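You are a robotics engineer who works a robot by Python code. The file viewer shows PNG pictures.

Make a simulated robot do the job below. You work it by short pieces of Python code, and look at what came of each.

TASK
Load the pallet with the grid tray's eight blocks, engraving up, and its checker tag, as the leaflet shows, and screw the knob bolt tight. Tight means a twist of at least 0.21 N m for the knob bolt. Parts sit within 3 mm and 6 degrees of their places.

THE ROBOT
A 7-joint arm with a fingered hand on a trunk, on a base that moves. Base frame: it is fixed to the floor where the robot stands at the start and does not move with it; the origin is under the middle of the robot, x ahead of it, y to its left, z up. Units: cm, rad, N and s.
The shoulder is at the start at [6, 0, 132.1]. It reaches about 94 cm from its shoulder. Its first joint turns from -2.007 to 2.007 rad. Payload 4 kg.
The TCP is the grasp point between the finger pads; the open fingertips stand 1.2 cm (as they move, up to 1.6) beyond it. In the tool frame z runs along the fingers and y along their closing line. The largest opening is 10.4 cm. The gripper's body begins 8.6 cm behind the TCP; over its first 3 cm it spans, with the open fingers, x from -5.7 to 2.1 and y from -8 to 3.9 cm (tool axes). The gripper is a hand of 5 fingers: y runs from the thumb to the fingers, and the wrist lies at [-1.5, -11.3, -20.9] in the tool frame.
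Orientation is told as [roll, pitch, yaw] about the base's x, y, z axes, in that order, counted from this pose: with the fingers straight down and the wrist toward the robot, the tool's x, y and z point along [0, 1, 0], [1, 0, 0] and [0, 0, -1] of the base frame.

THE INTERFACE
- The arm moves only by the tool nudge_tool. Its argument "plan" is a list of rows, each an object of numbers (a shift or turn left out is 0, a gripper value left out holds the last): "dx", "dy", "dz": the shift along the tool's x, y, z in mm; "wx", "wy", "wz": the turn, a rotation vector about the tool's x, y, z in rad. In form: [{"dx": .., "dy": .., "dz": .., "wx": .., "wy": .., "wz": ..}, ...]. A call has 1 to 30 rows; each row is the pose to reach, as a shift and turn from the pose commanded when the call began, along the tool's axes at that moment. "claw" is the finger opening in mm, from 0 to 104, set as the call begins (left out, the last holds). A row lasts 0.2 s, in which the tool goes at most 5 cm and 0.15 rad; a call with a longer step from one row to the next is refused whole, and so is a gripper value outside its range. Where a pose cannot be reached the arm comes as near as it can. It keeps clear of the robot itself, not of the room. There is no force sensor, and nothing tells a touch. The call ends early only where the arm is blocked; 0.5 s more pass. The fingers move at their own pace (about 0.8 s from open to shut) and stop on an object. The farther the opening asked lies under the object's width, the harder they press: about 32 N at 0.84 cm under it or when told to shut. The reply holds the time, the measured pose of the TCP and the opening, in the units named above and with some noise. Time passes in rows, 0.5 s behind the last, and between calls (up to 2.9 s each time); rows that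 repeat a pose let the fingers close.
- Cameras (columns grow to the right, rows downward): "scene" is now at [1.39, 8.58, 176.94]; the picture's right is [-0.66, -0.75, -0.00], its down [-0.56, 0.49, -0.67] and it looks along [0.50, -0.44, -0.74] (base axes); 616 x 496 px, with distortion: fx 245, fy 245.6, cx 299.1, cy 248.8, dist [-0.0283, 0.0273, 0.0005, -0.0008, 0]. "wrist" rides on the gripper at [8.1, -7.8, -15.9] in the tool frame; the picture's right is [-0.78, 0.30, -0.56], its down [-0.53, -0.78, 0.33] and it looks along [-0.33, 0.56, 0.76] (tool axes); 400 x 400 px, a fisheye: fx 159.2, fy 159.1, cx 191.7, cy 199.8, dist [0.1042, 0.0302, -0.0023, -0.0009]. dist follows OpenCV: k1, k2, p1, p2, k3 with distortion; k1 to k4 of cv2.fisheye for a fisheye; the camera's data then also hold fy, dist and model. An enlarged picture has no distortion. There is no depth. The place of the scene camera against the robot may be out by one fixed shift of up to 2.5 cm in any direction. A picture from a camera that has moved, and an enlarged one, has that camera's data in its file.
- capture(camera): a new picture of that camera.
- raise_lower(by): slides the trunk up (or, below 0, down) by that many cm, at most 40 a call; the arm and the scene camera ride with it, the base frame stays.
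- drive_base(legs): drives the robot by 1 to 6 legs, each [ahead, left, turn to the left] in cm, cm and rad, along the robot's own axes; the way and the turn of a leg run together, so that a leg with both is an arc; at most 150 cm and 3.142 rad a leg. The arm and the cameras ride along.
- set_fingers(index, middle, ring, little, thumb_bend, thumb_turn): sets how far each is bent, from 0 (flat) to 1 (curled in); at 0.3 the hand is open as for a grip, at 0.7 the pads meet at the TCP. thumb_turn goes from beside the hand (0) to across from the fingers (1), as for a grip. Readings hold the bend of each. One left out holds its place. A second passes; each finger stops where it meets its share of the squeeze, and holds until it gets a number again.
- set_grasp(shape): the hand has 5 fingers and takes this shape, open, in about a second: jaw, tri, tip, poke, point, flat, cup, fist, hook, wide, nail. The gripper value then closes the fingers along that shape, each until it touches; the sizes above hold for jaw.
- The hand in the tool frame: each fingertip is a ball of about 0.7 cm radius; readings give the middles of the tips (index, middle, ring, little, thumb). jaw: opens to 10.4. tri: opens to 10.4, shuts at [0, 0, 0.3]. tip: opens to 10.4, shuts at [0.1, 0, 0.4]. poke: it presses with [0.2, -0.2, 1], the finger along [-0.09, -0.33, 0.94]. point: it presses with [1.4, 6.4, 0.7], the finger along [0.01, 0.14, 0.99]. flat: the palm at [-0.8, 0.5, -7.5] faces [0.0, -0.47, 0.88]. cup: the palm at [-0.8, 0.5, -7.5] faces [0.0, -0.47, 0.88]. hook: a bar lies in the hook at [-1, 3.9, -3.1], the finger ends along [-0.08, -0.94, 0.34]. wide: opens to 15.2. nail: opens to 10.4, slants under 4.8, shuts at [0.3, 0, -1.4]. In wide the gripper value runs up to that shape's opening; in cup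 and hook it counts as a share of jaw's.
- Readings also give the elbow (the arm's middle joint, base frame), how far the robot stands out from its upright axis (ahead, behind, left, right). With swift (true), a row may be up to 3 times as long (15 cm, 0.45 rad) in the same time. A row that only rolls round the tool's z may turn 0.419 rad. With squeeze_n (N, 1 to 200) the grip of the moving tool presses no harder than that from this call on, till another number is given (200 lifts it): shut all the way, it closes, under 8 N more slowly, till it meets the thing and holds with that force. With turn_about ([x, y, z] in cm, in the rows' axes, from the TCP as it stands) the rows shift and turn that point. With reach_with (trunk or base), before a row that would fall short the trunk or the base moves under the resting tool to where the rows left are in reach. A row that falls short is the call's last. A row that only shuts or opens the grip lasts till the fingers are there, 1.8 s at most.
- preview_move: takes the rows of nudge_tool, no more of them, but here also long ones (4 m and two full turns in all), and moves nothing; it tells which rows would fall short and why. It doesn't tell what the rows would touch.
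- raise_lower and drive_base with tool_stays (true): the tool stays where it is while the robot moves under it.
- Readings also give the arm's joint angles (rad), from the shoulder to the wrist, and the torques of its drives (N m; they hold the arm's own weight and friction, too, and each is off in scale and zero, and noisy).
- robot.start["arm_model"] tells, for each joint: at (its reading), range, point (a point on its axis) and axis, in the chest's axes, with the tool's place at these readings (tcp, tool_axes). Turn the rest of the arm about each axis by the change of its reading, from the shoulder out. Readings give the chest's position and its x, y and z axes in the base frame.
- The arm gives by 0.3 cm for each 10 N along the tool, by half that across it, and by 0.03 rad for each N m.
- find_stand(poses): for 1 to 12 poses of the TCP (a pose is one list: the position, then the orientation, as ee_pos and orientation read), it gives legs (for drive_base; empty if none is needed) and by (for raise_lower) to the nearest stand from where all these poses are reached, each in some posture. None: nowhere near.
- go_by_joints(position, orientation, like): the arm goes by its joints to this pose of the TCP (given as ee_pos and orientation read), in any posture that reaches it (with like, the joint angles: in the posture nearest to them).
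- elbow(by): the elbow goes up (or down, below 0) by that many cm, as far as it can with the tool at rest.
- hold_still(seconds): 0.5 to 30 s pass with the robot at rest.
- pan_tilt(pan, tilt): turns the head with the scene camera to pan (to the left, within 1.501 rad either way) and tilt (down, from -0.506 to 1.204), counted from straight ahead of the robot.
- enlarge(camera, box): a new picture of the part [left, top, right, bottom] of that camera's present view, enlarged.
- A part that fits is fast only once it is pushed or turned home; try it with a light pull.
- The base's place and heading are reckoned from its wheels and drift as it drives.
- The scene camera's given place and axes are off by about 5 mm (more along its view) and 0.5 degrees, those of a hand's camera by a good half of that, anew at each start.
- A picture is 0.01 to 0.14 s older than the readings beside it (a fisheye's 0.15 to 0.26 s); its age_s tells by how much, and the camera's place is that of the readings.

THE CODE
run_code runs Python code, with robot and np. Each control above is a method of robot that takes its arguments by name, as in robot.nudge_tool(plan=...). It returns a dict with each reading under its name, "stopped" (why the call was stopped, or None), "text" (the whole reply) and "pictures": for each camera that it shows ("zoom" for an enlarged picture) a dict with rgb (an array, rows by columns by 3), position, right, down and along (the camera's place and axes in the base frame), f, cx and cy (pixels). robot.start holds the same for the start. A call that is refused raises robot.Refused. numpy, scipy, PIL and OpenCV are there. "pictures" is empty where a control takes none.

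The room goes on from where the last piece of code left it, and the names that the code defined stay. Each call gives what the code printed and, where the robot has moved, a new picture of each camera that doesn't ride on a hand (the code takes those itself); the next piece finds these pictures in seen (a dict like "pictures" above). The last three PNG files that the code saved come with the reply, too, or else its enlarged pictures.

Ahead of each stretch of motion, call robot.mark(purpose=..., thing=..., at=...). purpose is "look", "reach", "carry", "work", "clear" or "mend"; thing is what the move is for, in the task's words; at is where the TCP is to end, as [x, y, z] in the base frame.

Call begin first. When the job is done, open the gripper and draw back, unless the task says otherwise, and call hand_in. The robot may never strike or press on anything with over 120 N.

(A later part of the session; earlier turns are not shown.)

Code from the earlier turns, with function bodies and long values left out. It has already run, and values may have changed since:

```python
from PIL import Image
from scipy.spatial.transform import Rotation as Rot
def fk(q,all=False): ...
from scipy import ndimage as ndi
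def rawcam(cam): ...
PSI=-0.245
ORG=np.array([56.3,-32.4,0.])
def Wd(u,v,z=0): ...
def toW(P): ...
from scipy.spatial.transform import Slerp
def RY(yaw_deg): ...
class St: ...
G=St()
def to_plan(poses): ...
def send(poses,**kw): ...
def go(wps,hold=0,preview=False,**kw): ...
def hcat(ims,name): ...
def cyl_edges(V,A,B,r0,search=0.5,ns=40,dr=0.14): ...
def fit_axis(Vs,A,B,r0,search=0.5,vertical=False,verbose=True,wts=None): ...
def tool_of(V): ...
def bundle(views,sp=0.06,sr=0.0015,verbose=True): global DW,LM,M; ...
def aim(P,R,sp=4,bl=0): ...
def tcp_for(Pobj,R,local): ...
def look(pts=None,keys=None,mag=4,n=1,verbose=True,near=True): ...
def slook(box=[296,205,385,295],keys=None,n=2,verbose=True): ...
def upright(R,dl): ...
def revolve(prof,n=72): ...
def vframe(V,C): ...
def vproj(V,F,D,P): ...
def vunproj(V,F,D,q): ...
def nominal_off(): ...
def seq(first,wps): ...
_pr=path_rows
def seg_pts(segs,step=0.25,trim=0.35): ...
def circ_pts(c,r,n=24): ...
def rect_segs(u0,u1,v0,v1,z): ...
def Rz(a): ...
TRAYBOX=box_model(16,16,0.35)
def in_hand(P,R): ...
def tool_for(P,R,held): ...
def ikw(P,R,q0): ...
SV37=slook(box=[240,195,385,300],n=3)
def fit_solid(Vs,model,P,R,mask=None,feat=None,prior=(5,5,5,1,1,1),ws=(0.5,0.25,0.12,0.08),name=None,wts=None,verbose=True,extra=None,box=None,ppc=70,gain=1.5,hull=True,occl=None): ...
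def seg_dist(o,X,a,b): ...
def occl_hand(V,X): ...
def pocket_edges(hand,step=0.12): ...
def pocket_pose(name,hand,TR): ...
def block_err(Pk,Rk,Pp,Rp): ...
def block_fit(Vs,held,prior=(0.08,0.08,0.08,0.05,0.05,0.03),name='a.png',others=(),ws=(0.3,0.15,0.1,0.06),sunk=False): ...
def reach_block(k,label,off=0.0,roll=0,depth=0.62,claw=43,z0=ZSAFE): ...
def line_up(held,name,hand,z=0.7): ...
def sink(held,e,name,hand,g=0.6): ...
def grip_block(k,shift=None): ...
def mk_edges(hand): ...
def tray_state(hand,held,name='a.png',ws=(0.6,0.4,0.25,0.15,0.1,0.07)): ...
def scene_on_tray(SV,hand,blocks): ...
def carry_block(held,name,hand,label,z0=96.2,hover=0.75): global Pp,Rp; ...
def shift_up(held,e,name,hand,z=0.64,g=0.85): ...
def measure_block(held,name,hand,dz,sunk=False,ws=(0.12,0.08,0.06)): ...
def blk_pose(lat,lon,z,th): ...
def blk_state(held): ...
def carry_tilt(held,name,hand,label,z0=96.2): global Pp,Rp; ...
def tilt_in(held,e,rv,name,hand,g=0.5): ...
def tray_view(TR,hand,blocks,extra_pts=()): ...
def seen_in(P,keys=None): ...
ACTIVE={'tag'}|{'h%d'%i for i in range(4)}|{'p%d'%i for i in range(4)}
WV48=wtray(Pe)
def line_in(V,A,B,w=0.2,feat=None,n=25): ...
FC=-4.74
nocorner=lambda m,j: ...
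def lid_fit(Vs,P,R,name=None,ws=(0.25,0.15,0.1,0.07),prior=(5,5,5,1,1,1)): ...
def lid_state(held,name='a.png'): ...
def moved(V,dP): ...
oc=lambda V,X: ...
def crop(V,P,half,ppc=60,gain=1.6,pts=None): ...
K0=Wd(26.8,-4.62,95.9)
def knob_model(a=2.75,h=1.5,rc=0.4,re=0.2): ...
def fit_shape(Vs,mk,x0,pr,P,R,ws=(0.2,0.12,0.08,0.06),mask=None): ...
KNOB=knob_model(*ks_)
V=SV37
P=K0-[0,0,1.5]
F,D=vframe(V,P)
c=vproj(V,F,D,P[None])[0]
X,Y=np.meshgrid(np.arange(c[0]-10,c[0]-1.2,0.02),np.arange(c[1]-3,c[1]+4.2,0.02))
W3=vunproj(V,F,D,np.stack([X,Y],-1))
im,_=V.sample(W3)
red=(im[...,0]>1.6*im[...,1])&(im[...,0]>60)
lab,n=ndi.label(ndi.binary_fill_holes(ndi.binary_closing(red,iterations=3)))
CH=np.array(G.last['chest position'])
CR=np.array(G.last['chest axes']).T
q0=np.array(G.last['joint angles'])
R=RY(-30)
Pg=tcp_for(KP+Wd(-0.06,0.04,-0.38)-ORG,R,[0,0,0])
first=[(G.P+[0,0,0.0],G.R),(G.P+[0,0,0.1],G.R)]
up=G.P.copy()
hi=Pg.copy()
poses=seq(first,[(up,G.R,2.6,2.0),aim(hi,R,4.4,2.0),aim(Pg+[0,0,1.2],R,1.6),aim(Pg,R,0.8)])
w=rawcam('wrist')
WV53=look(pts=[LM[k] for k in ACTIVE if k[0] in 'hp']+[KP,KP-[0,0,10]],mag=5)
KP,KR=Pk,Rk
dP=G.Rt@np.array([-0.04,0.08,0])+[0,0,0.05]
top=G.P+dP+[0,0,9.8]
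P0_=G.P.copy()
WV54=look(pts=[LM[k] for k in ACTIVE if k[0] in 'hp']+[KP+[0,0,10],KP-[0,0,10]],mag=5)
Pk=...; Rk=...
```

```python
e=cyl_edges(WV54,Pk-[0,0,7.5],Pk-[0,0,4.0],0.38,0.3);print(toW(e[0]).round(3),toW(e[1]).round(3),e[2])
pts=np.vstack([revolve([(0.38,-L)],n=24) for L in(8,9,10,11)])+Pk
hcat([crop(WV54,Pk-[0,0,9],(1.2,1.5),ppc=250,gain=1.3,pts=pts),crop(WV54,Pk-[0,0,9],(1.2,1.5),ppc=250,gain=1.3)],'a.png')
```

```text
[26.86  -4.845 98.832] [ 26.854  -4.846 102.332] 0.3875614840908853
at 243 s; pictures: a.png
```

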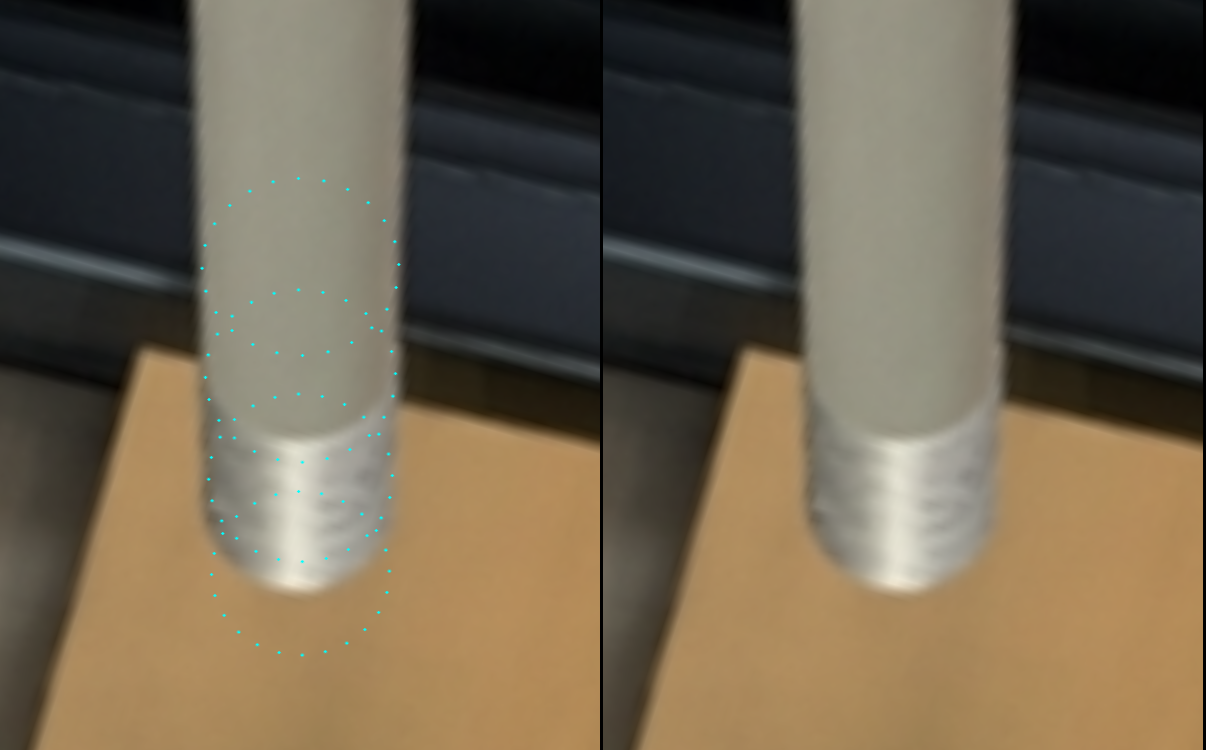

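```python
BLEN=10.31
held=in_hand(Pk,Rot.from_euler('z',np.arctan2(Rk[1,0],Rk[0,0])).as_matrix());print(held[0])
HUB=Wd(1.66,1.29,94.04)
nominal_off();G.off=Wd(-0.1,0.24,0.22)-ORG;G.roff=Rot.from_rotvec([0.001,0.001,-0.002]).as_matrix()
Rk1=Rot.from_euler('z',np.radians(120)).as_matrix()@G.Rt@held[1]
Pt_,Rt_=tool_for(HUB+[0,0,BLEN+0.6],Rk1,held)
robot.mark(purpose='carry',thing='knob bolt into the hubs',at=(Pt_-[0,0,8.1]).round(1).tolist())
_o=_pr.__defaults__;_pr.__defaults__=(1.6,0.14)
r=go([aim(Pt_+[0,0,0.8],Rt_,4.0,0.6),aim(Pt_,Rt_,0.5)])
_pr.__defaults__=_o
w=rawcam('wrist');Image.fromarray(w['rgb']).resize((1000,1000),Image.BICUBIC).save('b.png')
```

```text
[-0.0443678   0.04607724 -0.51569353]
t 247.1 W [  1.56   1.11 104.38] read-cmd(W) [-0.16  0.11  0.17] rot [-0.002  0.001 -0.004] w 2.19 stopped None
  tips [[0.85, 1.75, 0.42], [-0.86, 1.84, 0.33], [-0.06, -1.96, 0.28]] q [0.538, 0.845, 0.264, 1.361, 0.433, 1.22, -2.119] chest z 122.12
at 247 s; pictures: scene, b.png
```

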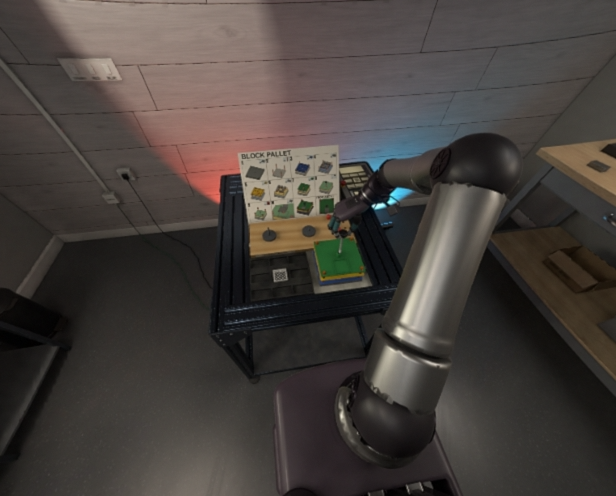

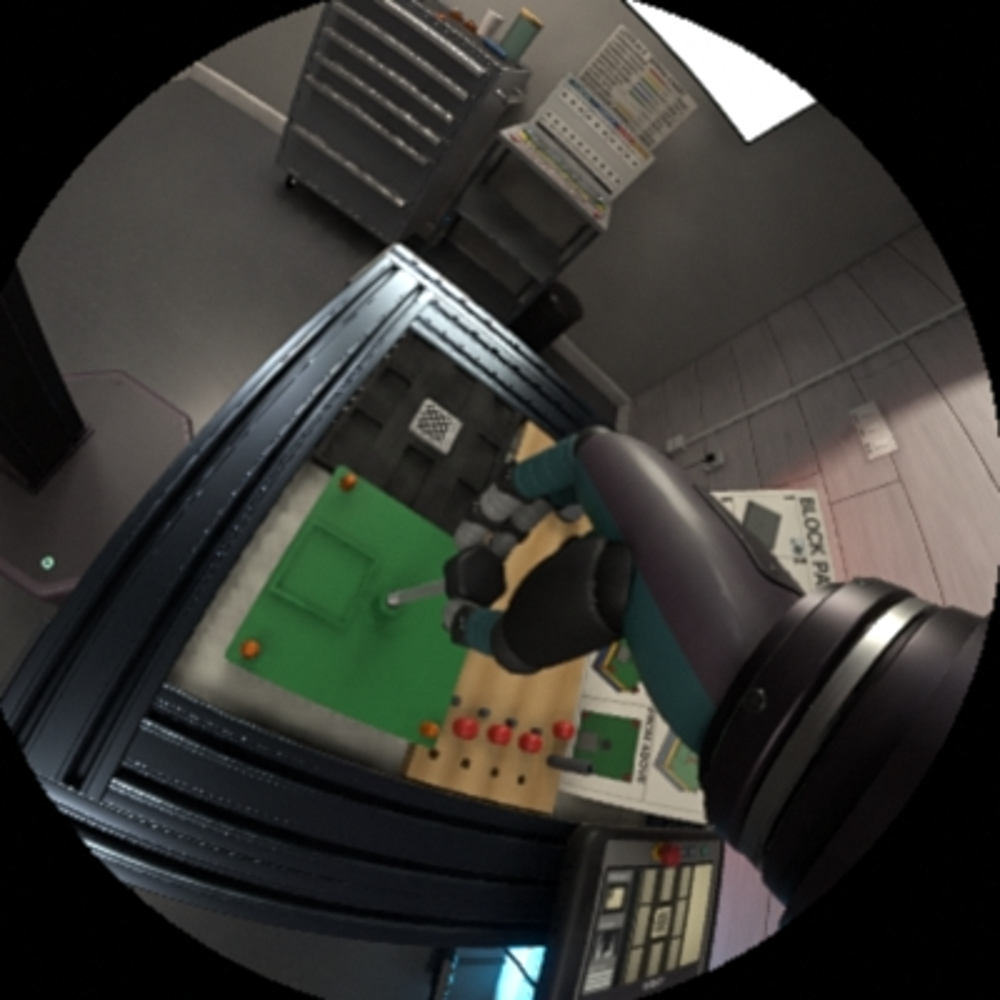

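```python
LID=(Wd(1.65,1.29,92.08),Rz(-0.011))
def both_views(extra=()):
    WV=look(pts=[LM[k] for k in ACTIVE]+[LID[0]+Wd(i*8,j*8,0)-ORG for i in(-1,1) for j in(-1,1)]+list(extra),mag=4.5)
    WV.tiles=None
    SV=slook(box=[270,190,385,300]);return WV,SV
WV55=look(pts=[LM[k] for k in ACTIVE]+[LID[0]+Wd(i*8,j*8,0)-ORG for i in(-1,1) for j in(-1,1)],mag=5);SV55=slook(box=[270,190,385,300])
def occl_bolt(A,B):
    return lambda V,X: occl_hand(V,X)|(seg_dist(V.p,X,A,B)<0.48)|(seg_dist(V.p,X,A,A-[0,0,1.4])<1.7)
Pk=G.Pt+G.Rt@held[0];oc=occl_bolt(Pk,Pk-[0,0,BLEN])
parts=[seg_pts(rect_segs(FC-2.58,FC+2.58,-2.58,2.58,0.35),step=0.12,trim=0.2),circ_pts((0,0,1.96),0.46,40),circ_pts((0,0,1.93),0.89,60)]
LIDE=(np.vstack([p[0] for p in parts]),np.vstack([p[1] for p in parts]))
def lid_on(Vs,oc,P=None,R=None,name=None,prior=(1,1,0.3,0.02,0.02,0.2),ws=(0.25,0.15,0.1,0.07),verbose=True):
    return fit_solid(Vs,TRAYBOX,LID[0] if P is None else P,LID[1] if R is None else R,extra=LIDE,hull=True,ws=ws,occl=oc,name=name,ppc=32,box=0.5,prior=prior,mask=nocorner,verbose=verbose)
Pl,Rl=lid_on([WV55,SV55],oc,name='a.png')
for V in(WV55,SV55): lid_on([V],oc,Pl,Rl,prior=(1,1,0.001,1e-4,1e-4,0.1))
A,B=fit_axis([WV55,SV55],Pk-[0,0,8.6],Pk-[0,0,3.6],0.388,search=0.4)
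d=(B-A)/np.linalg.norm(B-A);print('axis dir W',toW(ORG+d).round(4))
tip=A-d*1.7;hcat([crop(V,tip,(1.6,1.8),ppc=150,gain=1.5,pts=np.vstack([revolve([(0.39,0)],24)+tip,revolve([(0.46,1.96)],24)@Rl.T+Pl])) for V in(WV55,SV55)],'b.png');print('tip',toW(tip).round(3))
```

```text
wrist reg [ 0.0339  0.1071  0.0313  0.0033 -0.0012 -0.0012] {'h0': 0.012, 'h1': 0.008, 'h2': 0.007, 'h3': 0.003, 'p1': 0.035, 'tag': 0.003}
tool W [  1.624   1.219 104.478] off W [-0.091  0.215  0.263] rot off [-0.0015  0.0012 -0.0022]
scene reg [ 0.0173 -0.0078 -0.007   0.0002 -0.0001 -0.0004] {'h2': 0.004, 'h3': 0.004, 'tag': 0.001}
fit W [ 1.599  1.254 92.027] up [-0.0066  0.004   1.    ] yaw -0.76 med res [0.018, 0.014] inl [0.82, 0.91] n [524, 563]
fit W [ 1.603  1.228 92.027] up [-0.0066  0.004   1.    ] yaw -0.73 med res [0.009] inl [0.8] n [525]
fit W [ 1.582  1.265 92.027] up [-0.0066  0.004   1.    ] yaw -0.84 med res [0.012] inl [0.89] n [564]
A [ 1.374  1.234 96.393] B [  1.578   1.234 101.393] r,rms [(0.383, 0.001), (0.393, 0.005)] res [-0. -0.] [-0. -0.]
axis dir W [0.0408 0.0001 0.9992]
tip [ 1.305  1.234 94.695]
at 247 s; pictures: a.png, b.png
```

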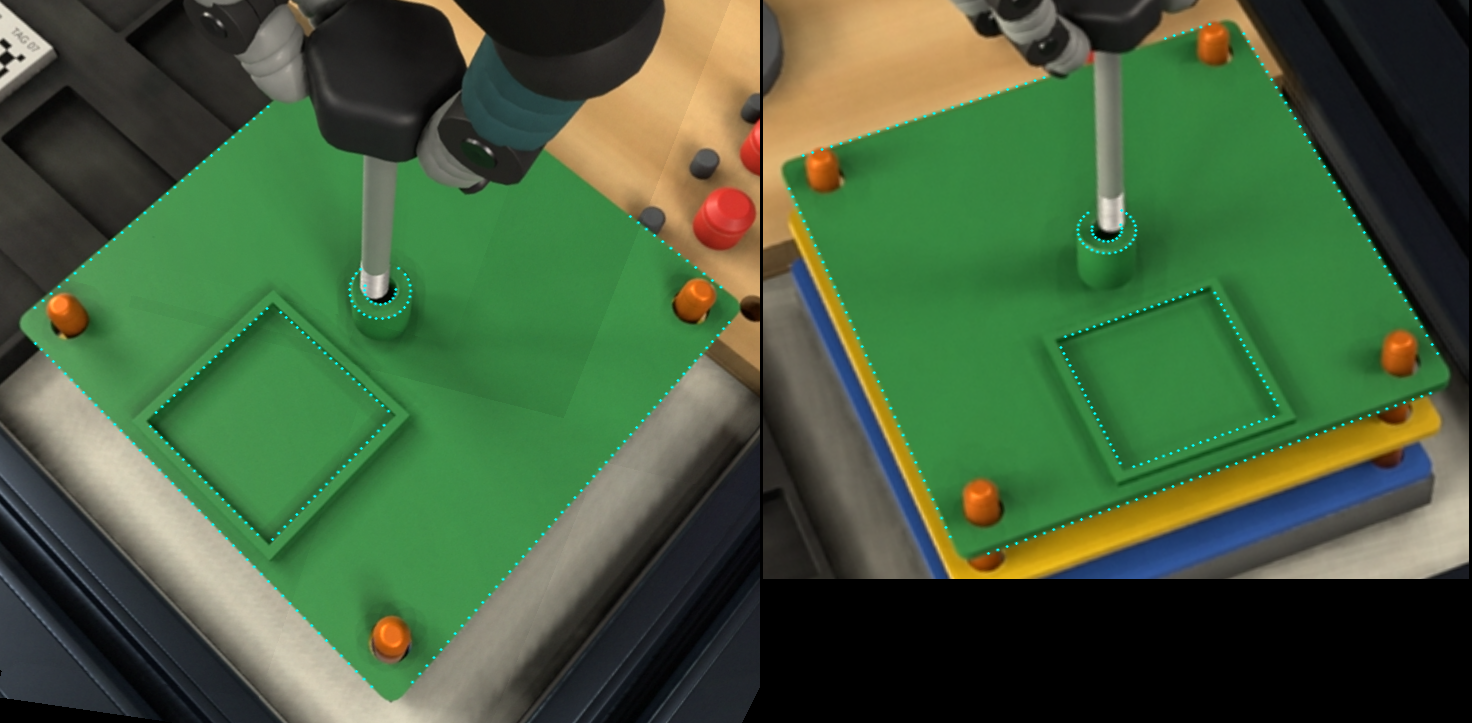

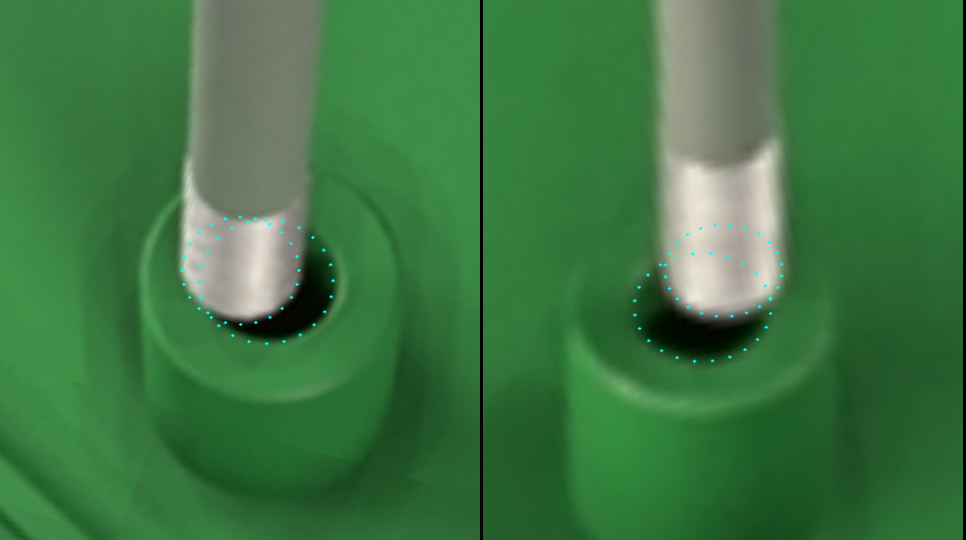

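```python
hA,hB=fit_axis([WV55,SV55],Pl+[0,0,0.5],Pl+[0,0,1.5],0.9,search=0.2,vertical=True)
HUB=hA.copy();HUB[2]=94.0
LID=(Pl.copy(),Rl.copy());LID[0][:2]=0.5*(Pl[:2]+hA[:2])
tip=A-d*1.72
bt,bd=G.Rt.T@(tip-G.Pt),G.Rt.T@d     # tip and axis in the tool frame
print(bt,bd)
Rn=upright(G.Rt,bd);Pn=tcp_for(HUB+[0,0,0.25],Rn,bt)
Pc,Rc_,_,_=aim(Pn,Rn);sl=Slerp([0,1],Rot.from_matrix([G.R,Rc_]))
r=send([(G.P+(Pc-G.P)*s,sl(s).as_matrix()) for s in(0.2,0.6,0.9,0.98,1.0)])
def bolt_state(z0=1.8,z1=6.5,name='b.png',hub=True):
    global bt,bd,HUB
    WV=look(pts=[LM[k] for k in ACTIVE]+[HUB,HUB-[0,0,2]],mag=5,verbose=False);SV=slook(box=[270,190,385,300],verbose=False)
    tip=G.Pt+G.Rt@bt;d=G.Rt@bd
    A,B=fit_axis([WV,SV],tip+d*z0,tip+d*z1,0.388,search=0.35)
    d=(B-A)/np.linalg.norm(B-A);tip=A-d*z0
    if hub:
        hA,_=fit_axis([WV,SV],HUB-[0,0,1.5],HUB-[0,0,0.5],0.9,search=0.2,vertical=True);HUB=np.r_[hA[:2],HUB[2]]
    at=A+d*(HUB[2]-A[2])/d[2]
    print('lean',toW(ORG+d)[:2].round(4),'tip',toW(tip).round(3),'axis at hub top - hub',(toW(at)-toW(HUB))[:2].round(3),'tool',toW(G.Pt).round(3))
    bt,bd=G.Rt.T@(tip-G.Pt),G.Rt.T@d
    hcat([crop(V,HUB+[0,0,0.3],(1.6,1.8),ppc=150,gain=1.5,pts=np.vstack([revolve([(0.39,0)],24)+tip,revolve([(0.46,0)],24)+HUB])) for V in(WV,SV)],name)
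    return WV,SV,tip,d,at
WV56,SV56,tip,d,at=bolt_state()
```

```text
A [ 1.626  1.249 92.527] B [ 1.626  1.249 93.527] r,rms [(0.907, 0.002), (0.909, 0.009)] res [-0. -0.] [-0. -0.]
[0.30580624 0.04254012 9.80343133] [-0.03936397 -0.00274604 -0.99922117]
t 248.3 W [  1.49   1.29 104.08] read-cmd(W) [-0.14  0.27  0.29] rot [ 0.002  0.005 -0.004] w 2.19 stopped None
  tips [[0.85, 1.75, 0.42], [-0.86, 1.84, 0.33], [-0.06, -1.96, 0.28]] q [0.555, 0.834, 0.276, 1.396, 0.445, 1.178, -2.157] chest z 122.12
A [ 1.629  1.312 96.021] B [  1.657   1.302 100.721] r,rms [(0.385, 0.001), (0.394, 0.005)] res [-0.  0.] [ 0. -0.]
A [ 1.613  1.255 92.5  ] B [ 1.613  1.255 93.5  ] r,rms [(0.907, 0.001), (0.909, 0.007)] res [-0. -0.] [-0. -0.]
lean [ 0.0059 -0.002 ] tip [ 1.618  1.315 94.221] axis at hub top - hub [0.004 0.06 ] tool [  1.564   1.252 104.029]
at 248 s; pictures: scene, b.png
```

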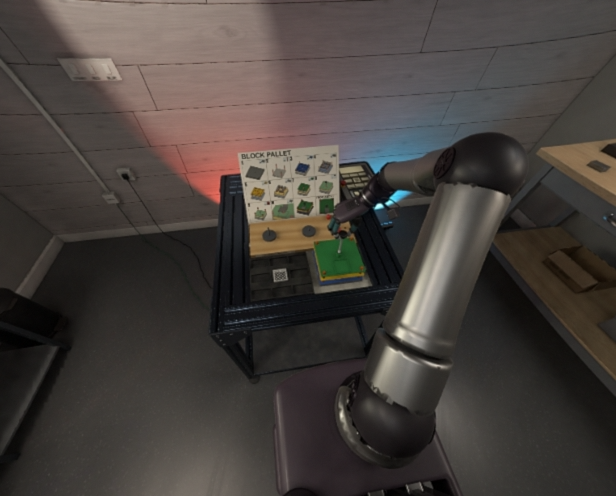

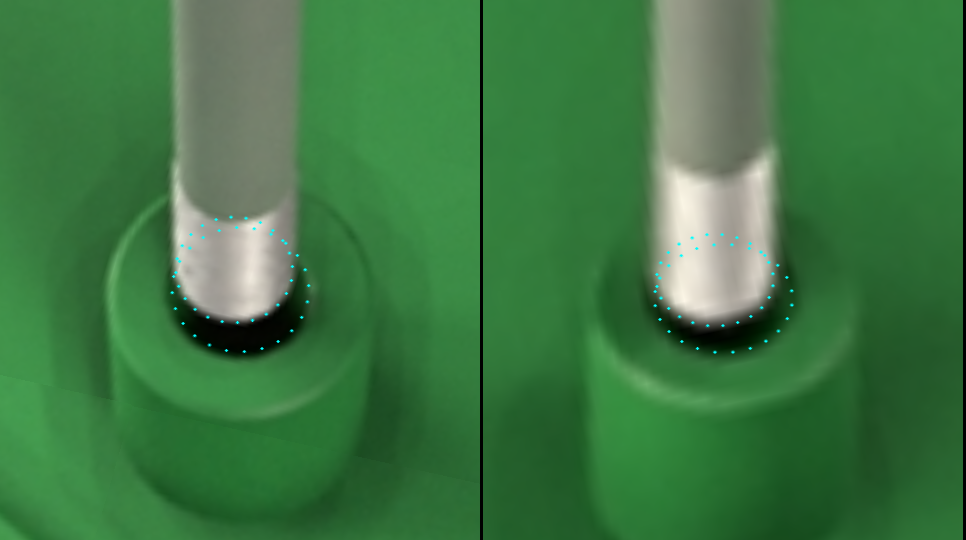

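```python
def feed(dz,dW=(0,0),sp=0.5,Rn=None):
    P0_=G.P.copy();dP=Wd(dW[0],dW[1],0)-ORG;Rn=G.R if Rn is None else Rn
    r=go([(P0_+dP+[0,0,-min(0.1,dz*0.3)],Rn,0.25,0),(P0_+dP+[0,0,-dz],Rn,sp)]);print('torques',r['joint torques']);return r
r=feed(0.75,(0,-0.05),0.3)
lag=r['ee_pos'][2]-G.P[2]
if lag<0.42:
    r=feed(2.25,(-0.02,0),0.6)
WV57,SV57,tip,d,at=bolt_state(z0=3.5,z1=7.0)
Pk,Rk=fit_solid([WV57],KNOB,G.Pt+G.Rt@held[0],G.Rt@held[1],ws=(0.3,0.15,0.1,0.07),prior=(0.05,0.05,0.3,0.05,0.05,0.1),occl=occl_hand,name='a.png',box=2.5,ppc=70,gain=2.5);print(in_hand(Pk,Rk)[0].round(3))
```

```text
t 249.4 W [  1.44   1.09 103.18] read-cmd(W) [-0.2   0.12  0.14] rot [ 0.001  0.005 -0.004] w 2.2 stopped None
  tips [[0.85, 1.75, 0.42], [-0.86, 1.84, 0.33], [0.11, -2.02, 0.34]] q [0.557, 0.85, 0.276, 1.396, 0.443, 1.166, -2.166] chest z 122.12
torques [-0.13, -18.09, 1.31, -7.56, 0.24, 0.52, 0.0]
t 250.8 W [  1.46   1.09 101.04] read-cmd(W) [-0.16  0.12  0.25] rot [-0.    -0.001 -0.001] w 2.21 stopped None
  tips [[0.85, 1.75, 0.42], [-0.86, 1.84, 0.33], [0.11, -2.02, 0.34]] q [0.559, 0.887, 0.279, 1.407, 0.442, 1.121, -2.192] chest z 122.12
torques [-0.13, -19.02, 1.78, -6.6, 0.35, 0.54, 0.07]
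A [ 1.582  1.202 94.861] B [ 1.553  1.201 98.361] r,rms [(0.386, 0.001), (0.393, 0.006)] res [-0.  0.] [0. 0.]
A [ 1.591  1.265 92.5  ] B [ 1.591  1.265 93.5  ] r,rms [(0.903, 0.003), (0.906, 0.008)] res [-0. -0.] [-0. -0.]
lean [-0.0083 -0.0004] tip [ 1.611  1.204 91.362] axis at hub top - hub [-0.002 -0.062] tool [  1.439   1.164 101.169]
fit W [  1.495   1.199 101.658] up [-0.0358  0.0226  0.9991] yaw 116.32 med res [0.004] inl [0.98] n [66]
[-0.074  0.035 -0.486]
at 251 s; pictures: scene, b.png, a.png
```

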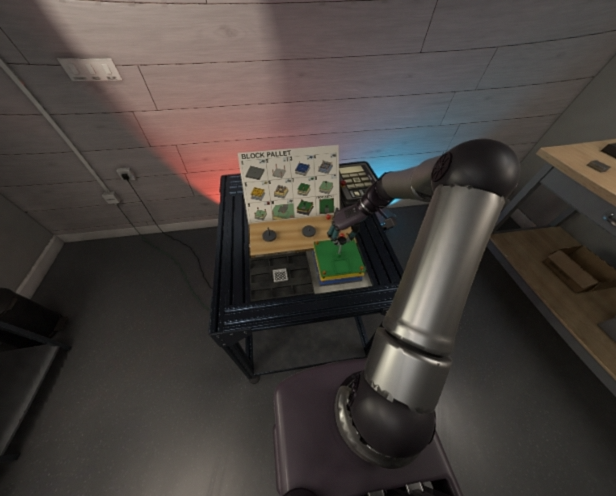

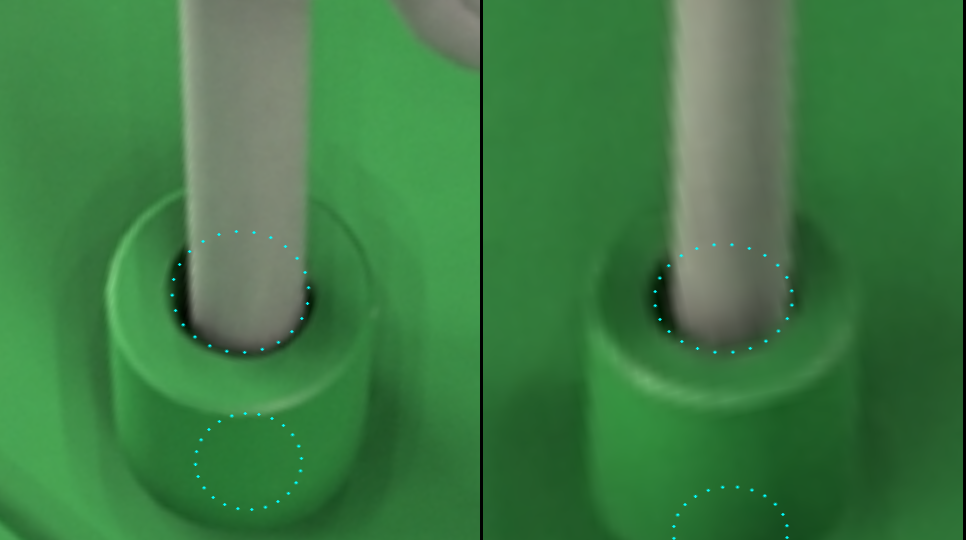

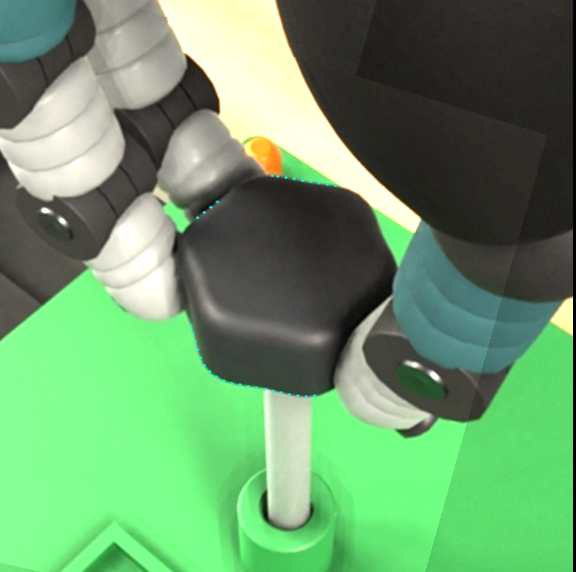

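```python
r=feed(2.6,(0.06,0.06),0.7)
lag=r['ee_pos'][2]-G.P[2]
if lag<0.42:
    r=feed(2.0,(0.0,0),0.6)
def knob_state(name='a.png',guess=None,scene=True,ws=(0.3,0.15,0.1,0.07)):
    global HUB
    WV=look(pts=[LM[k] for k in ACTIVE]+[HUB,HUB-[0,0,2]]+[LID[0]+Wd(i*8,j*8,0)-ORG for i in(-1,1) for j in(-1,1)],mag=4.5,verbose=False);Vs=[WV]
    if scene: Vs.append(slook(box=[270,190,385,300],verbose=False))
    P,R=guess if guess is not None else (G.Pt+G.Rt@held[0],G.Rt@held[1])
    oc=occl_bolt(P,P-[0,0,BLEN])
    Pl,Rl=lid_on(Vs,oc,name='b.png')
    R=Rot.from_euler('z',np.arctan2(R[1,0],R[0,0])).as_matrix()
    Pk,Rk=fit_solid(Vs,KNOB,P,R,ws=ws,prior=(0.1,0.1,0.5,0.005,0.005,0.2),occl=occl_hand,name=name,box=2.2,ppc=70,gain=2.2)
    print('knob in tool',in_hand(Pk,Rk)[0].round(3),'tool',toW(G.Pt).round(3),'gap %.3f'%(Pk[2]-1.41-Pl[2]-1.96))
    return Vs,Pk,Rk,Pl,Rl
Vs58,Pk,Rk,Pl,Rl=knob_state()
```

```text
t 252.5 W [ 1.7   1.2  98.46] read-cmd(W) [0.02 0.17 0.27] rot [-0.    -0.001 -0.001] w 2.22 stopped None
  tips [[0.85, 1.75, 0.42], [-0.86, 1.84, 0.33], [0.11, -2.02, 0.34]] q [0.559, 0.941, 0.281, 1.4, 0.438, 1.08, -2.215] chest z 122.12
torques [-0.55, -18.46, 1.65, -7.03, 0.2, 0.62, 0.07]
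t 254.0 W [ 1.56  1.13 96.49] read-cmd(W) [-0.11  0.1   0.3 ] rot [-0.001 -0.001 -0.002] w 2.22 stopped None
  tips [[0.85, 1.75, 0.42], [-0.86, 1.84, 0.33], [0.03, -1.98, 0.31]] q [0.56, 0.979, 0.283, 1.396, 0.435, 1.051, -2.234] chest z 122.12
torques [-0.58, -19.19, 1.69, -6.35, 0.22, 0.58, 0.07]
fit W [ 1.597  1.206 92.049] up [-0.0064 -0.0061  1.    ] yaw -0.58 med res [0.012, 0.013] inl [0.83, 0.87] n [438, 432]
fit W [ 1.668  1.243 96.894] up [ 0.0001 -0.0006  1.    ] yaw 116.72 med res [0.011, 0.008] inl [0.91, 0.93] n [64, 82]
knob in tool [-0.114  0.044 -0.438] tool [ 1.572  1.199 96.451] gap 1.475
at 254 s; pictures: scene, b.png, a.png
```

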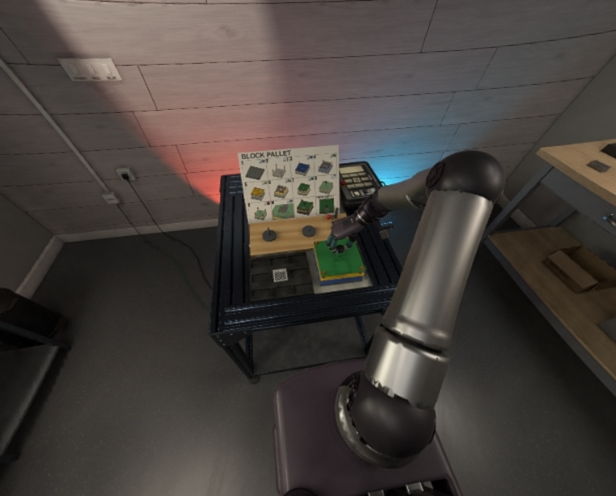

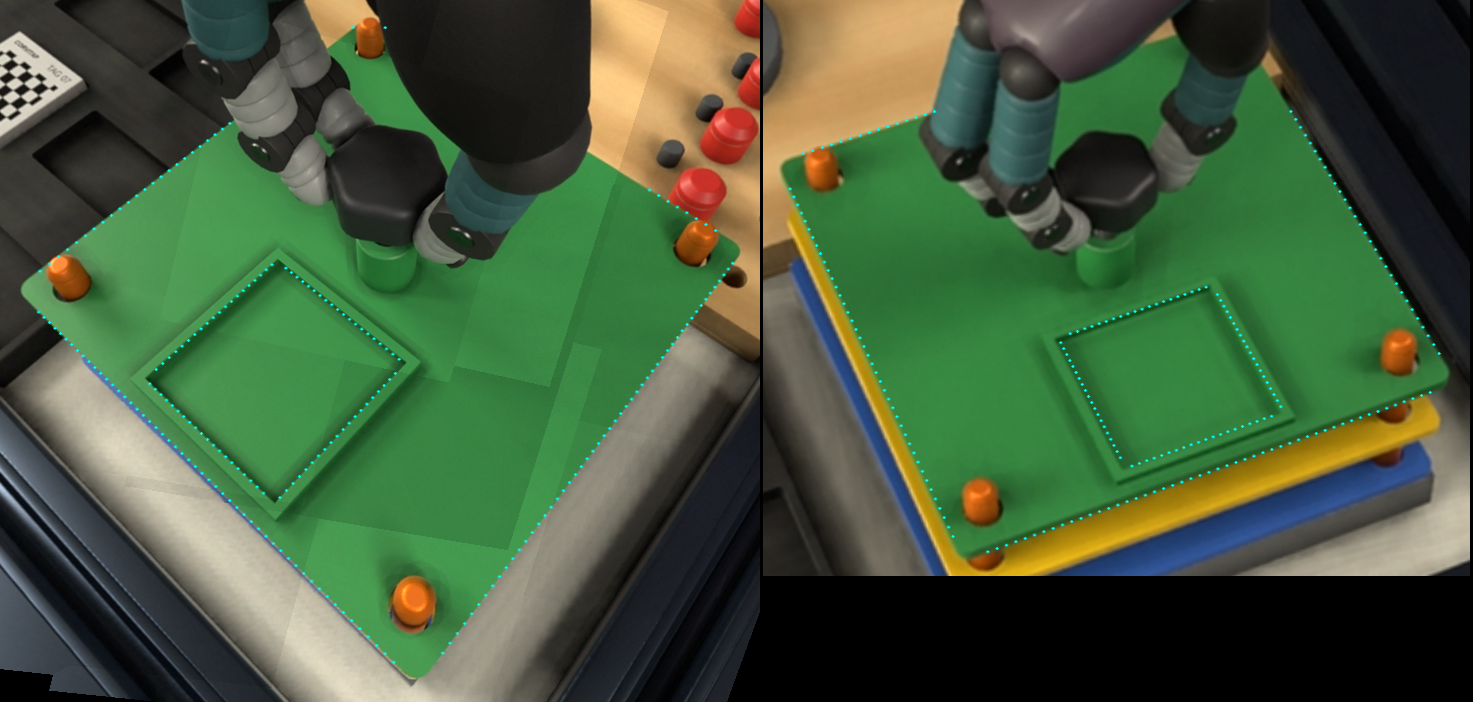

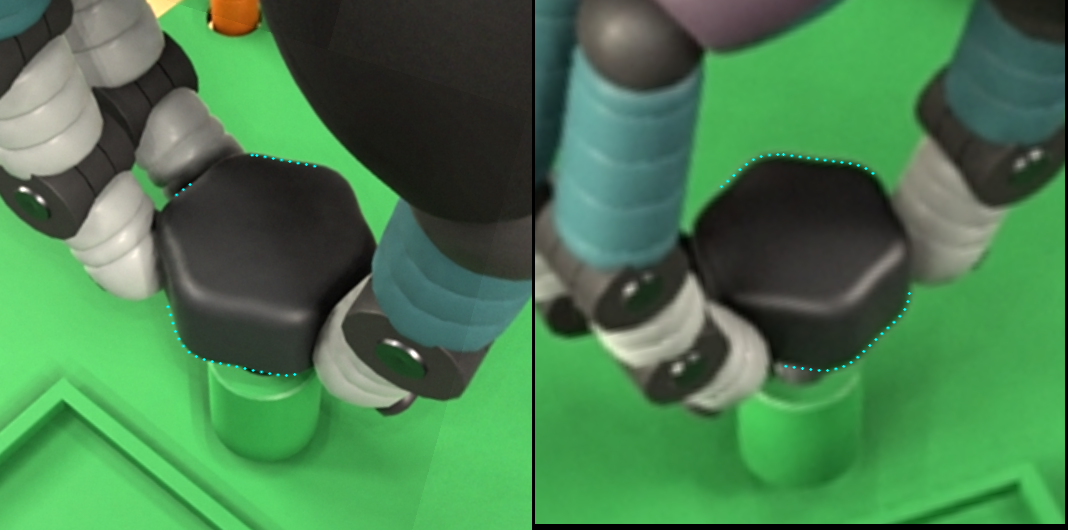

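```python
def yaw_of(R): 
    y=R[:,1];return np.degrees(np.arctan2(y[1],y[0])-PSI)
def roll_rows(y0,y1,C,z0,z1,w=0.2,kxy=(-0.05,0.04),c=0.024,acc=0.09,zfun=None):
    """roll about the upright through C from yaw y0 to y1 (deg); z: true TCP height"""
    T=np.radians(abs(y1-y0));s=np.linspace(0,T,2000);v=np.minimum(w,np.sqrt(0.03**2+2*acc*np.minimum(s,T-s)))
    t=np.r_[0,np.cumsum(np.diff(s)/(0.5*(v[1:]+v[:-1])))];n=int(np.ceil(t[-1]));ts=np.linspace(0,t[-1],n+1)[1:]
    out=[];prev=0
    for k,tt in enumerate(ts):
        a=np.interp(tt,t,s);om=np.interp(tt,t,v)*t[-1]/n/0.2*(k<n-1);R=RY(y0+np.sign(y1-y0)*np.degrees(a));f=a/T
        P=np.r_[C[:2],z0+(z1-z0)*f if zfun is None else zfun(f)]-R@np.array([kxy[0],kxy[1],0])+R@np.array([-1.5,-11.3,0])*c*om**2
        out.append((P-G.off,R))
    return out
G.off=Wd(-0.1,0.2,0.25)-ORG
AXS=Wd(1.65,1.25,0);y0=yaw_of(G.R);zt=G.P[2]+0.25;print(y0,zt,toW(G.P))
R1=RY(y0);P1=np.r_[AXS[:2],zt-0.2]-R1@np.array([-0.07,0.04,0])-G.off
rows=[(P1,R1)]+roll_rows(y0,-150,AXS,zt-0.22,zt-0.4,kxy=(-0.07,0.04))
pv=robot.preview_move(plan=to_plan(rows));print(len(rows),pv['text'])
```

```text
90.21945993670914 96.44458025476811 [ 1.67605885  1.02857754 96.19458025]
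24 every row is in reach
fingertips at the last pose, as now bent (base frame): [[56.9, -33.0, 95.6], [56.3, -31.3, 95.6], [57.9, -29.1, 102.6], [57.8, -28.0, 103.1], [60.2, -31.1, 95.7]]
at 254 s; pictures: scene
```

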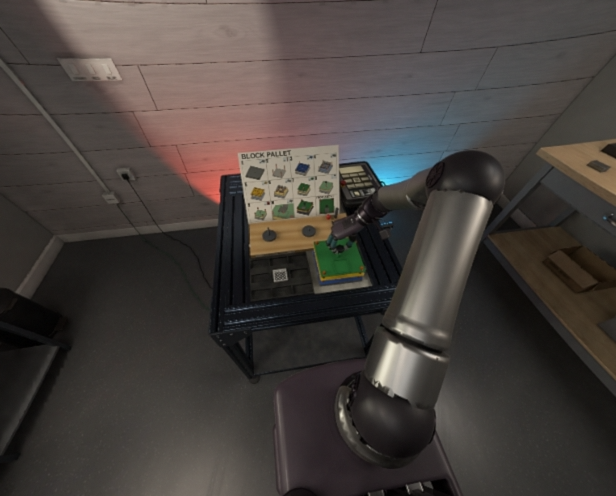

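```python
robot.mark(purpose='work',thing='screw the knob bolt',at=(rows[-1][0]+G.off).round(1).tolist())
try: r=send(rows)
except robot.Refused as e:
    print('refused',e);r=send(rows,swift=True)
print(r['joint torques'],r['elbow'])
Rg=Rot.from_euler('z',np.radians(-150-y0)).as_matrix()@Rk
Vs59,Pk,Rk,Pl,Rl=knob_state(guess=(Pk-[0,0,0.25],Rg))
```

```text
t 259.5 W [ 1.77  1.1  96.14] read-cmd(W) [-0.05  0.09  0.35] rot [ 0.002  0.002 -0.001] w 2.07 stopped None
  tips [[0.85, 1.4, 0.3], [-0.77, 1.55, 0.33], [0.05, -1.94, 0.22]] q [0.499, 1.302, 0.96, 1.171, 2.066, -1.794, -0.047] chest z 122.06
[-1.36, -18.74, 4.33, -3.06, 0.72, -1.82, -0.08] [37.41, -34.59, 131.46]
fit W [ 1.605  1.23  92.107] up [-0.0069  0.0099  0.9999] yaw -0.72 med res [0.017, 0.012] inl [0.74, 0.96] n [317, 452]
fit W [ 1.659  1.298 96.454] up [-0.0001  0.      1.    ] yaw -122.64 med res [0.004, 0.006] inl [1.0, 0.95] n [54, 42]
knob in tool [ 0.006 -0.027 -0.35 ] tool [ 1.632  1.29  96.105] gap 0.977
at 260 s; pictures: scene, b.png, a.png
```

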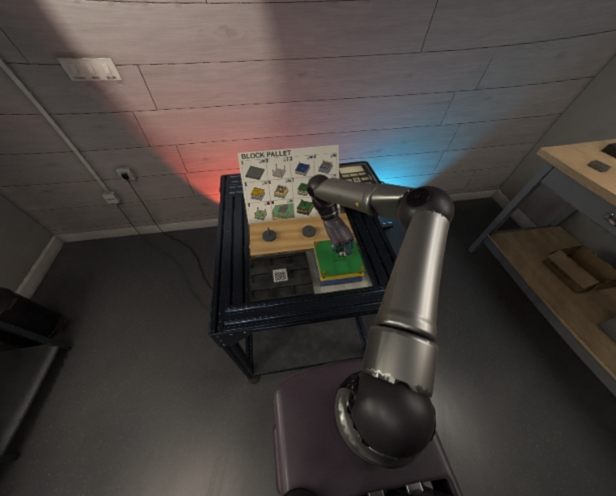

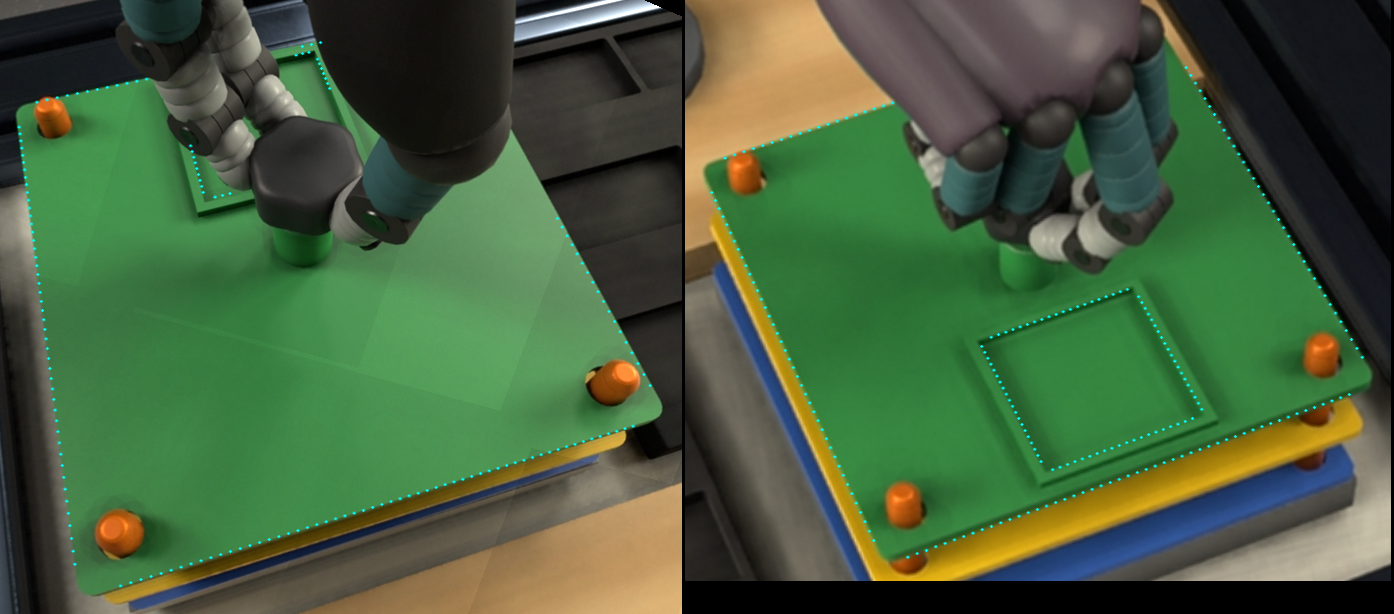

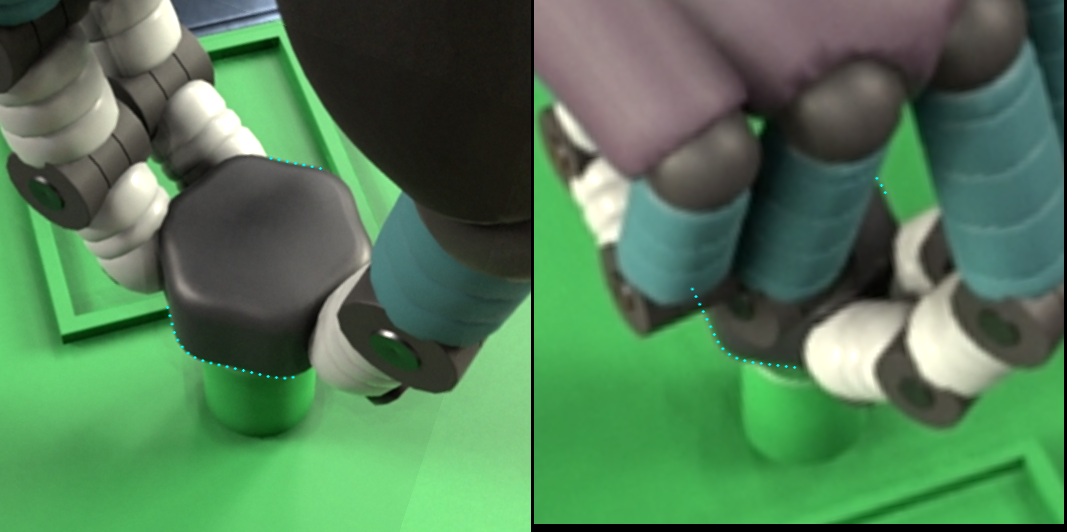

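```python
G.off=Wd(-0.1,0.2,0.25)-ORG;AXS=Wd(1.66,1.27,0)
zt=G.P[2]+0.25
rows=[(G.P+[0,0,0.03],G.R)]+roll_rows(-150,149,AXS,zt+0.1,96.12,w=0.33,kxy=(-0.02,0.02),acc=0.12)
pv=robot.preview_move(plan=to_plan(rows));print(len(rows),pv['text'][:200])
if 'every row' in pv['text']:
    robot.mark(purpose='reach',thing='knob bolt, a fresh grip for the next turn',at=(rows[-1][0]+G.off).round(1).tolist())
    r=send(rows,claw=52);print(r['joint torques'],r['elbow'])
    Vs60,Pk,Rk,Pl,Rl=knob_state(guess=(Pk,Rk))
```

```text
20 every row is in reach
fingertips at the last pose, as now bent (base frame): [[56.7, -31.2, 95.8], [57.7, -30.0, 95.8], [60.3, -30.1, 102.7], [61.3, -29.4, 103.2], [59.6, -33.0, 95.8]]
Traceback (most recent call last):
  File "code151", line 7, in <module>
    r=send(rows,claw=52);print(r['joint torques'],r['elbow'])
  File "code15", line 54, in send
    r=robot.nudge_tool(plan=to_plan(poses),**kw)
Refused: row 3 steps farther than a row can; nothing moved
at 260 s; pictures: scene
```

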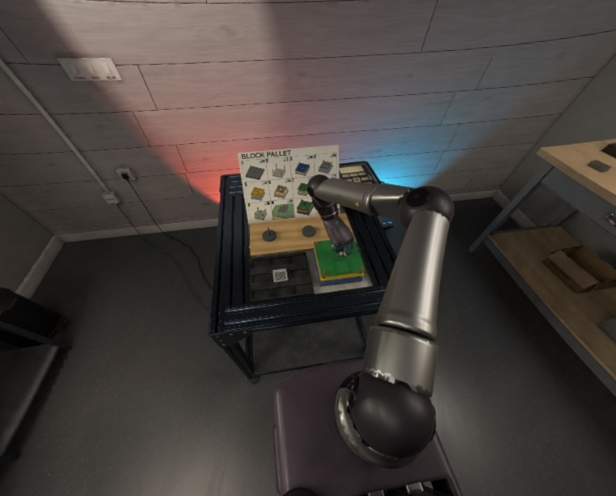

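```python
rows=[(G.P+[0,0,0.03],G.R)]+roll_rows(-150,149,AXS,zt+0.06,96.12,w=0.31,kxy=(-0.02,0.02),acc=0.1,c=0.013)
Ps_=np.array([G.P]+[p[0] for p in rows]);print(len(rows),np.linalg.norm(np.diff(Ps_,axis=0),axis=1).round(2))
r=send(rows,claw=54);print(r['joint torques'],r['elbow'])
Vs60,Pk,Rk,Pl,Rl=knob_state(guess=(Pk,Rk))
```

```text
21 [0.03 0.1  0.12 0.18 0.11 0.11 0.11 0.11 0.11 0.11 0.11 0.11 0.11 0.11 0.11 0.11 0.11 0.11 0.17 0.12 0.05]
t 265.4 W [ 1.68  1.21 96.11] read-cmd(W) [-0.09  0.17  0.24] rot [ 0.002 -0.004  0.003] w 5.4 stopped None
  tips [[0.91, 3.43, 0.35], [-0.8, 3.45, 0.44], [-0.01, -3.51, 0.23]] q [0.342, 1.159, 0.262, 1.021, -0.014, 1.585, -2.763] chest z 122.17
[-1.14, -21.19, 1.02, -7.13, -0.2, 0.99, 0.05] [39.04, -29.14, 136.26]
fit W [ 1.595  1.236 92.112] up [-0.0089  0.0081  0.9999] yaw -0.62 med res [0.009, 0.014] inl [0.91, 0.96] n [403, 452]
fit W [ 1.634  1.26  96.285] up [0.0001 0.0001 1.    ] yaw -123.30 med res [0.005] inl [0.98] n [139]
knob in tool [-0.041 -0.061 -0.165] tool [ 1.561  1.257 96.12 ] gap 0.804
at 265 s; pictures: scene, b.png, a.png
```

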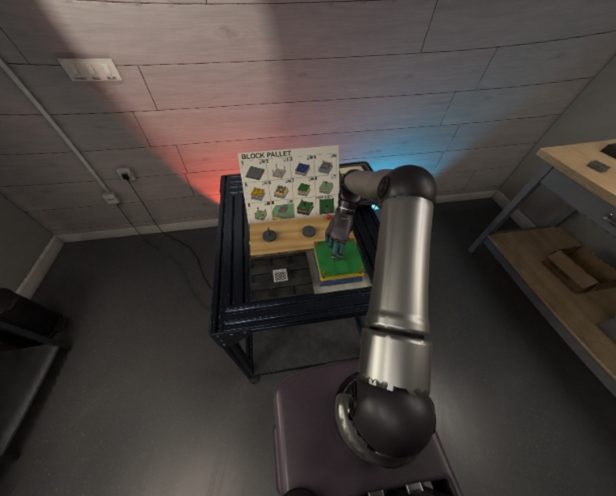

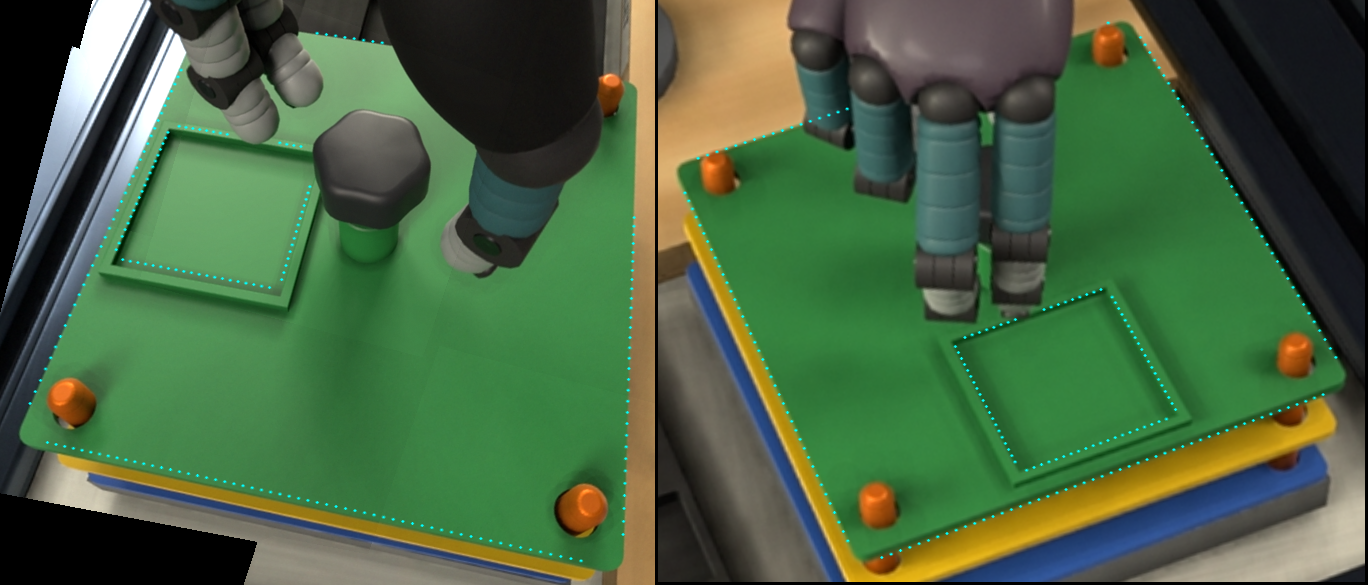

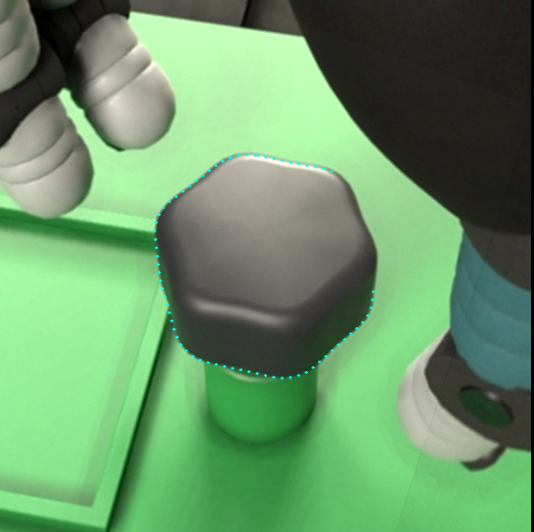

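```python
def wrist_on_lid(WV,Pl,Rl,oc,name=None,starts=(0,)):
    best=None
    for a in starts:
        P1,R1=lid_on([WV],oc,Pl,Rot.from_euler('z',a).as_matrix()@Rl,prior=(0.5,0.5,0.3,0.01,0.01,0.1),ws=(0.5,0.35,0.25,0.15,0.1,0.07),name=name)
    dR=Rl@R1.T;WV.p=Pl+dR@(WV.p-P1);WV.R=dR@WV.R
    return WV
oc=occl_bolt(Pk,Pk-[0,0,BLEN])
Pl,Rl=lid_on([Vs60[1]],oc,prior=(1,1,0.002,0.003,0.003,0.1),P=np.r_[LID[0][:2],92.06],R=Rz(-0.012))
for Vs_,a,zg in((Vs58,0,96.89),(Vs59,0.02,96.45),(Vs60,-0.04,96.3)):
    V=wrist_on_lid(Vs_[0],Pl,Rl,oc,'b.png',(a,));G.Pt,G.Rt=tool_of(V)
    P_,R_=fit_solid([V],KNOB,np.r_[AXS[:2],zg],Rk,ws=(0.2,0.15,0.1,0.07),prior=(0.04,0.04,0.5,0.005,0.005,0.2),occl=occl_hand,name='a.png',box=2.2,ppc=70,gain=2.2)
    print('  knob in tool',in_hand(P_,R_)[0].round(3),'tool',toW(G.Pt).round(3))
```

```text
fit W [ 1.607  1.226 92.06 ] up [-0.005   0.0047  1.    ] yaw -0.84 med res [0.012] inl [0.9] n [451]
fit W [ 1.599  1.193 92.094] up [-0.0012 -0.0063  1.    ] yaw -0.59 med res [0.006] inl [0.92] n [441]
fit W [ 1.642  1.29  96.918] up [ 0.0002 -0.0002  1.    ] yaw -121.53 med res [0.006] inl [0.88] n [136]
  knob in tool [-0.102  0.005 -0.497] tool [ 1.564  1.28  96.417]
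fit W [ 1.627  1.216 92.198] up [-0.0011  0.0017  1.    ] yaw -0.65 med res [0.004] inl [0.89] n [342]
fit W [ 1.644  1.308 96.35 ] up [-0.0004 -0.0003  1.    ] yaw -122.85 med res [0.005] inl [0.97] n [139]
  knob in tool [ 0.027 -0.04  -0.383] tool [ 1.597  1.311 95.967]
fit W [ 1.594  1.059 92.137] up [-0.0025 -0.0004  1.    ] yaw -0.23 med res [0.003] inl [0.92] n [399]
fit W [ 1.663  1.332 96.361] up [ 0.0001 -0.0002  1.    ] yaw -124.06 med res [0.013] inl [0.92] n [138]
  knob in tool [ 0.045 -0.144 -0.318] tool [ 1.566  1.445 96.042]
at 265 s; pictures: b.png, a.png
```

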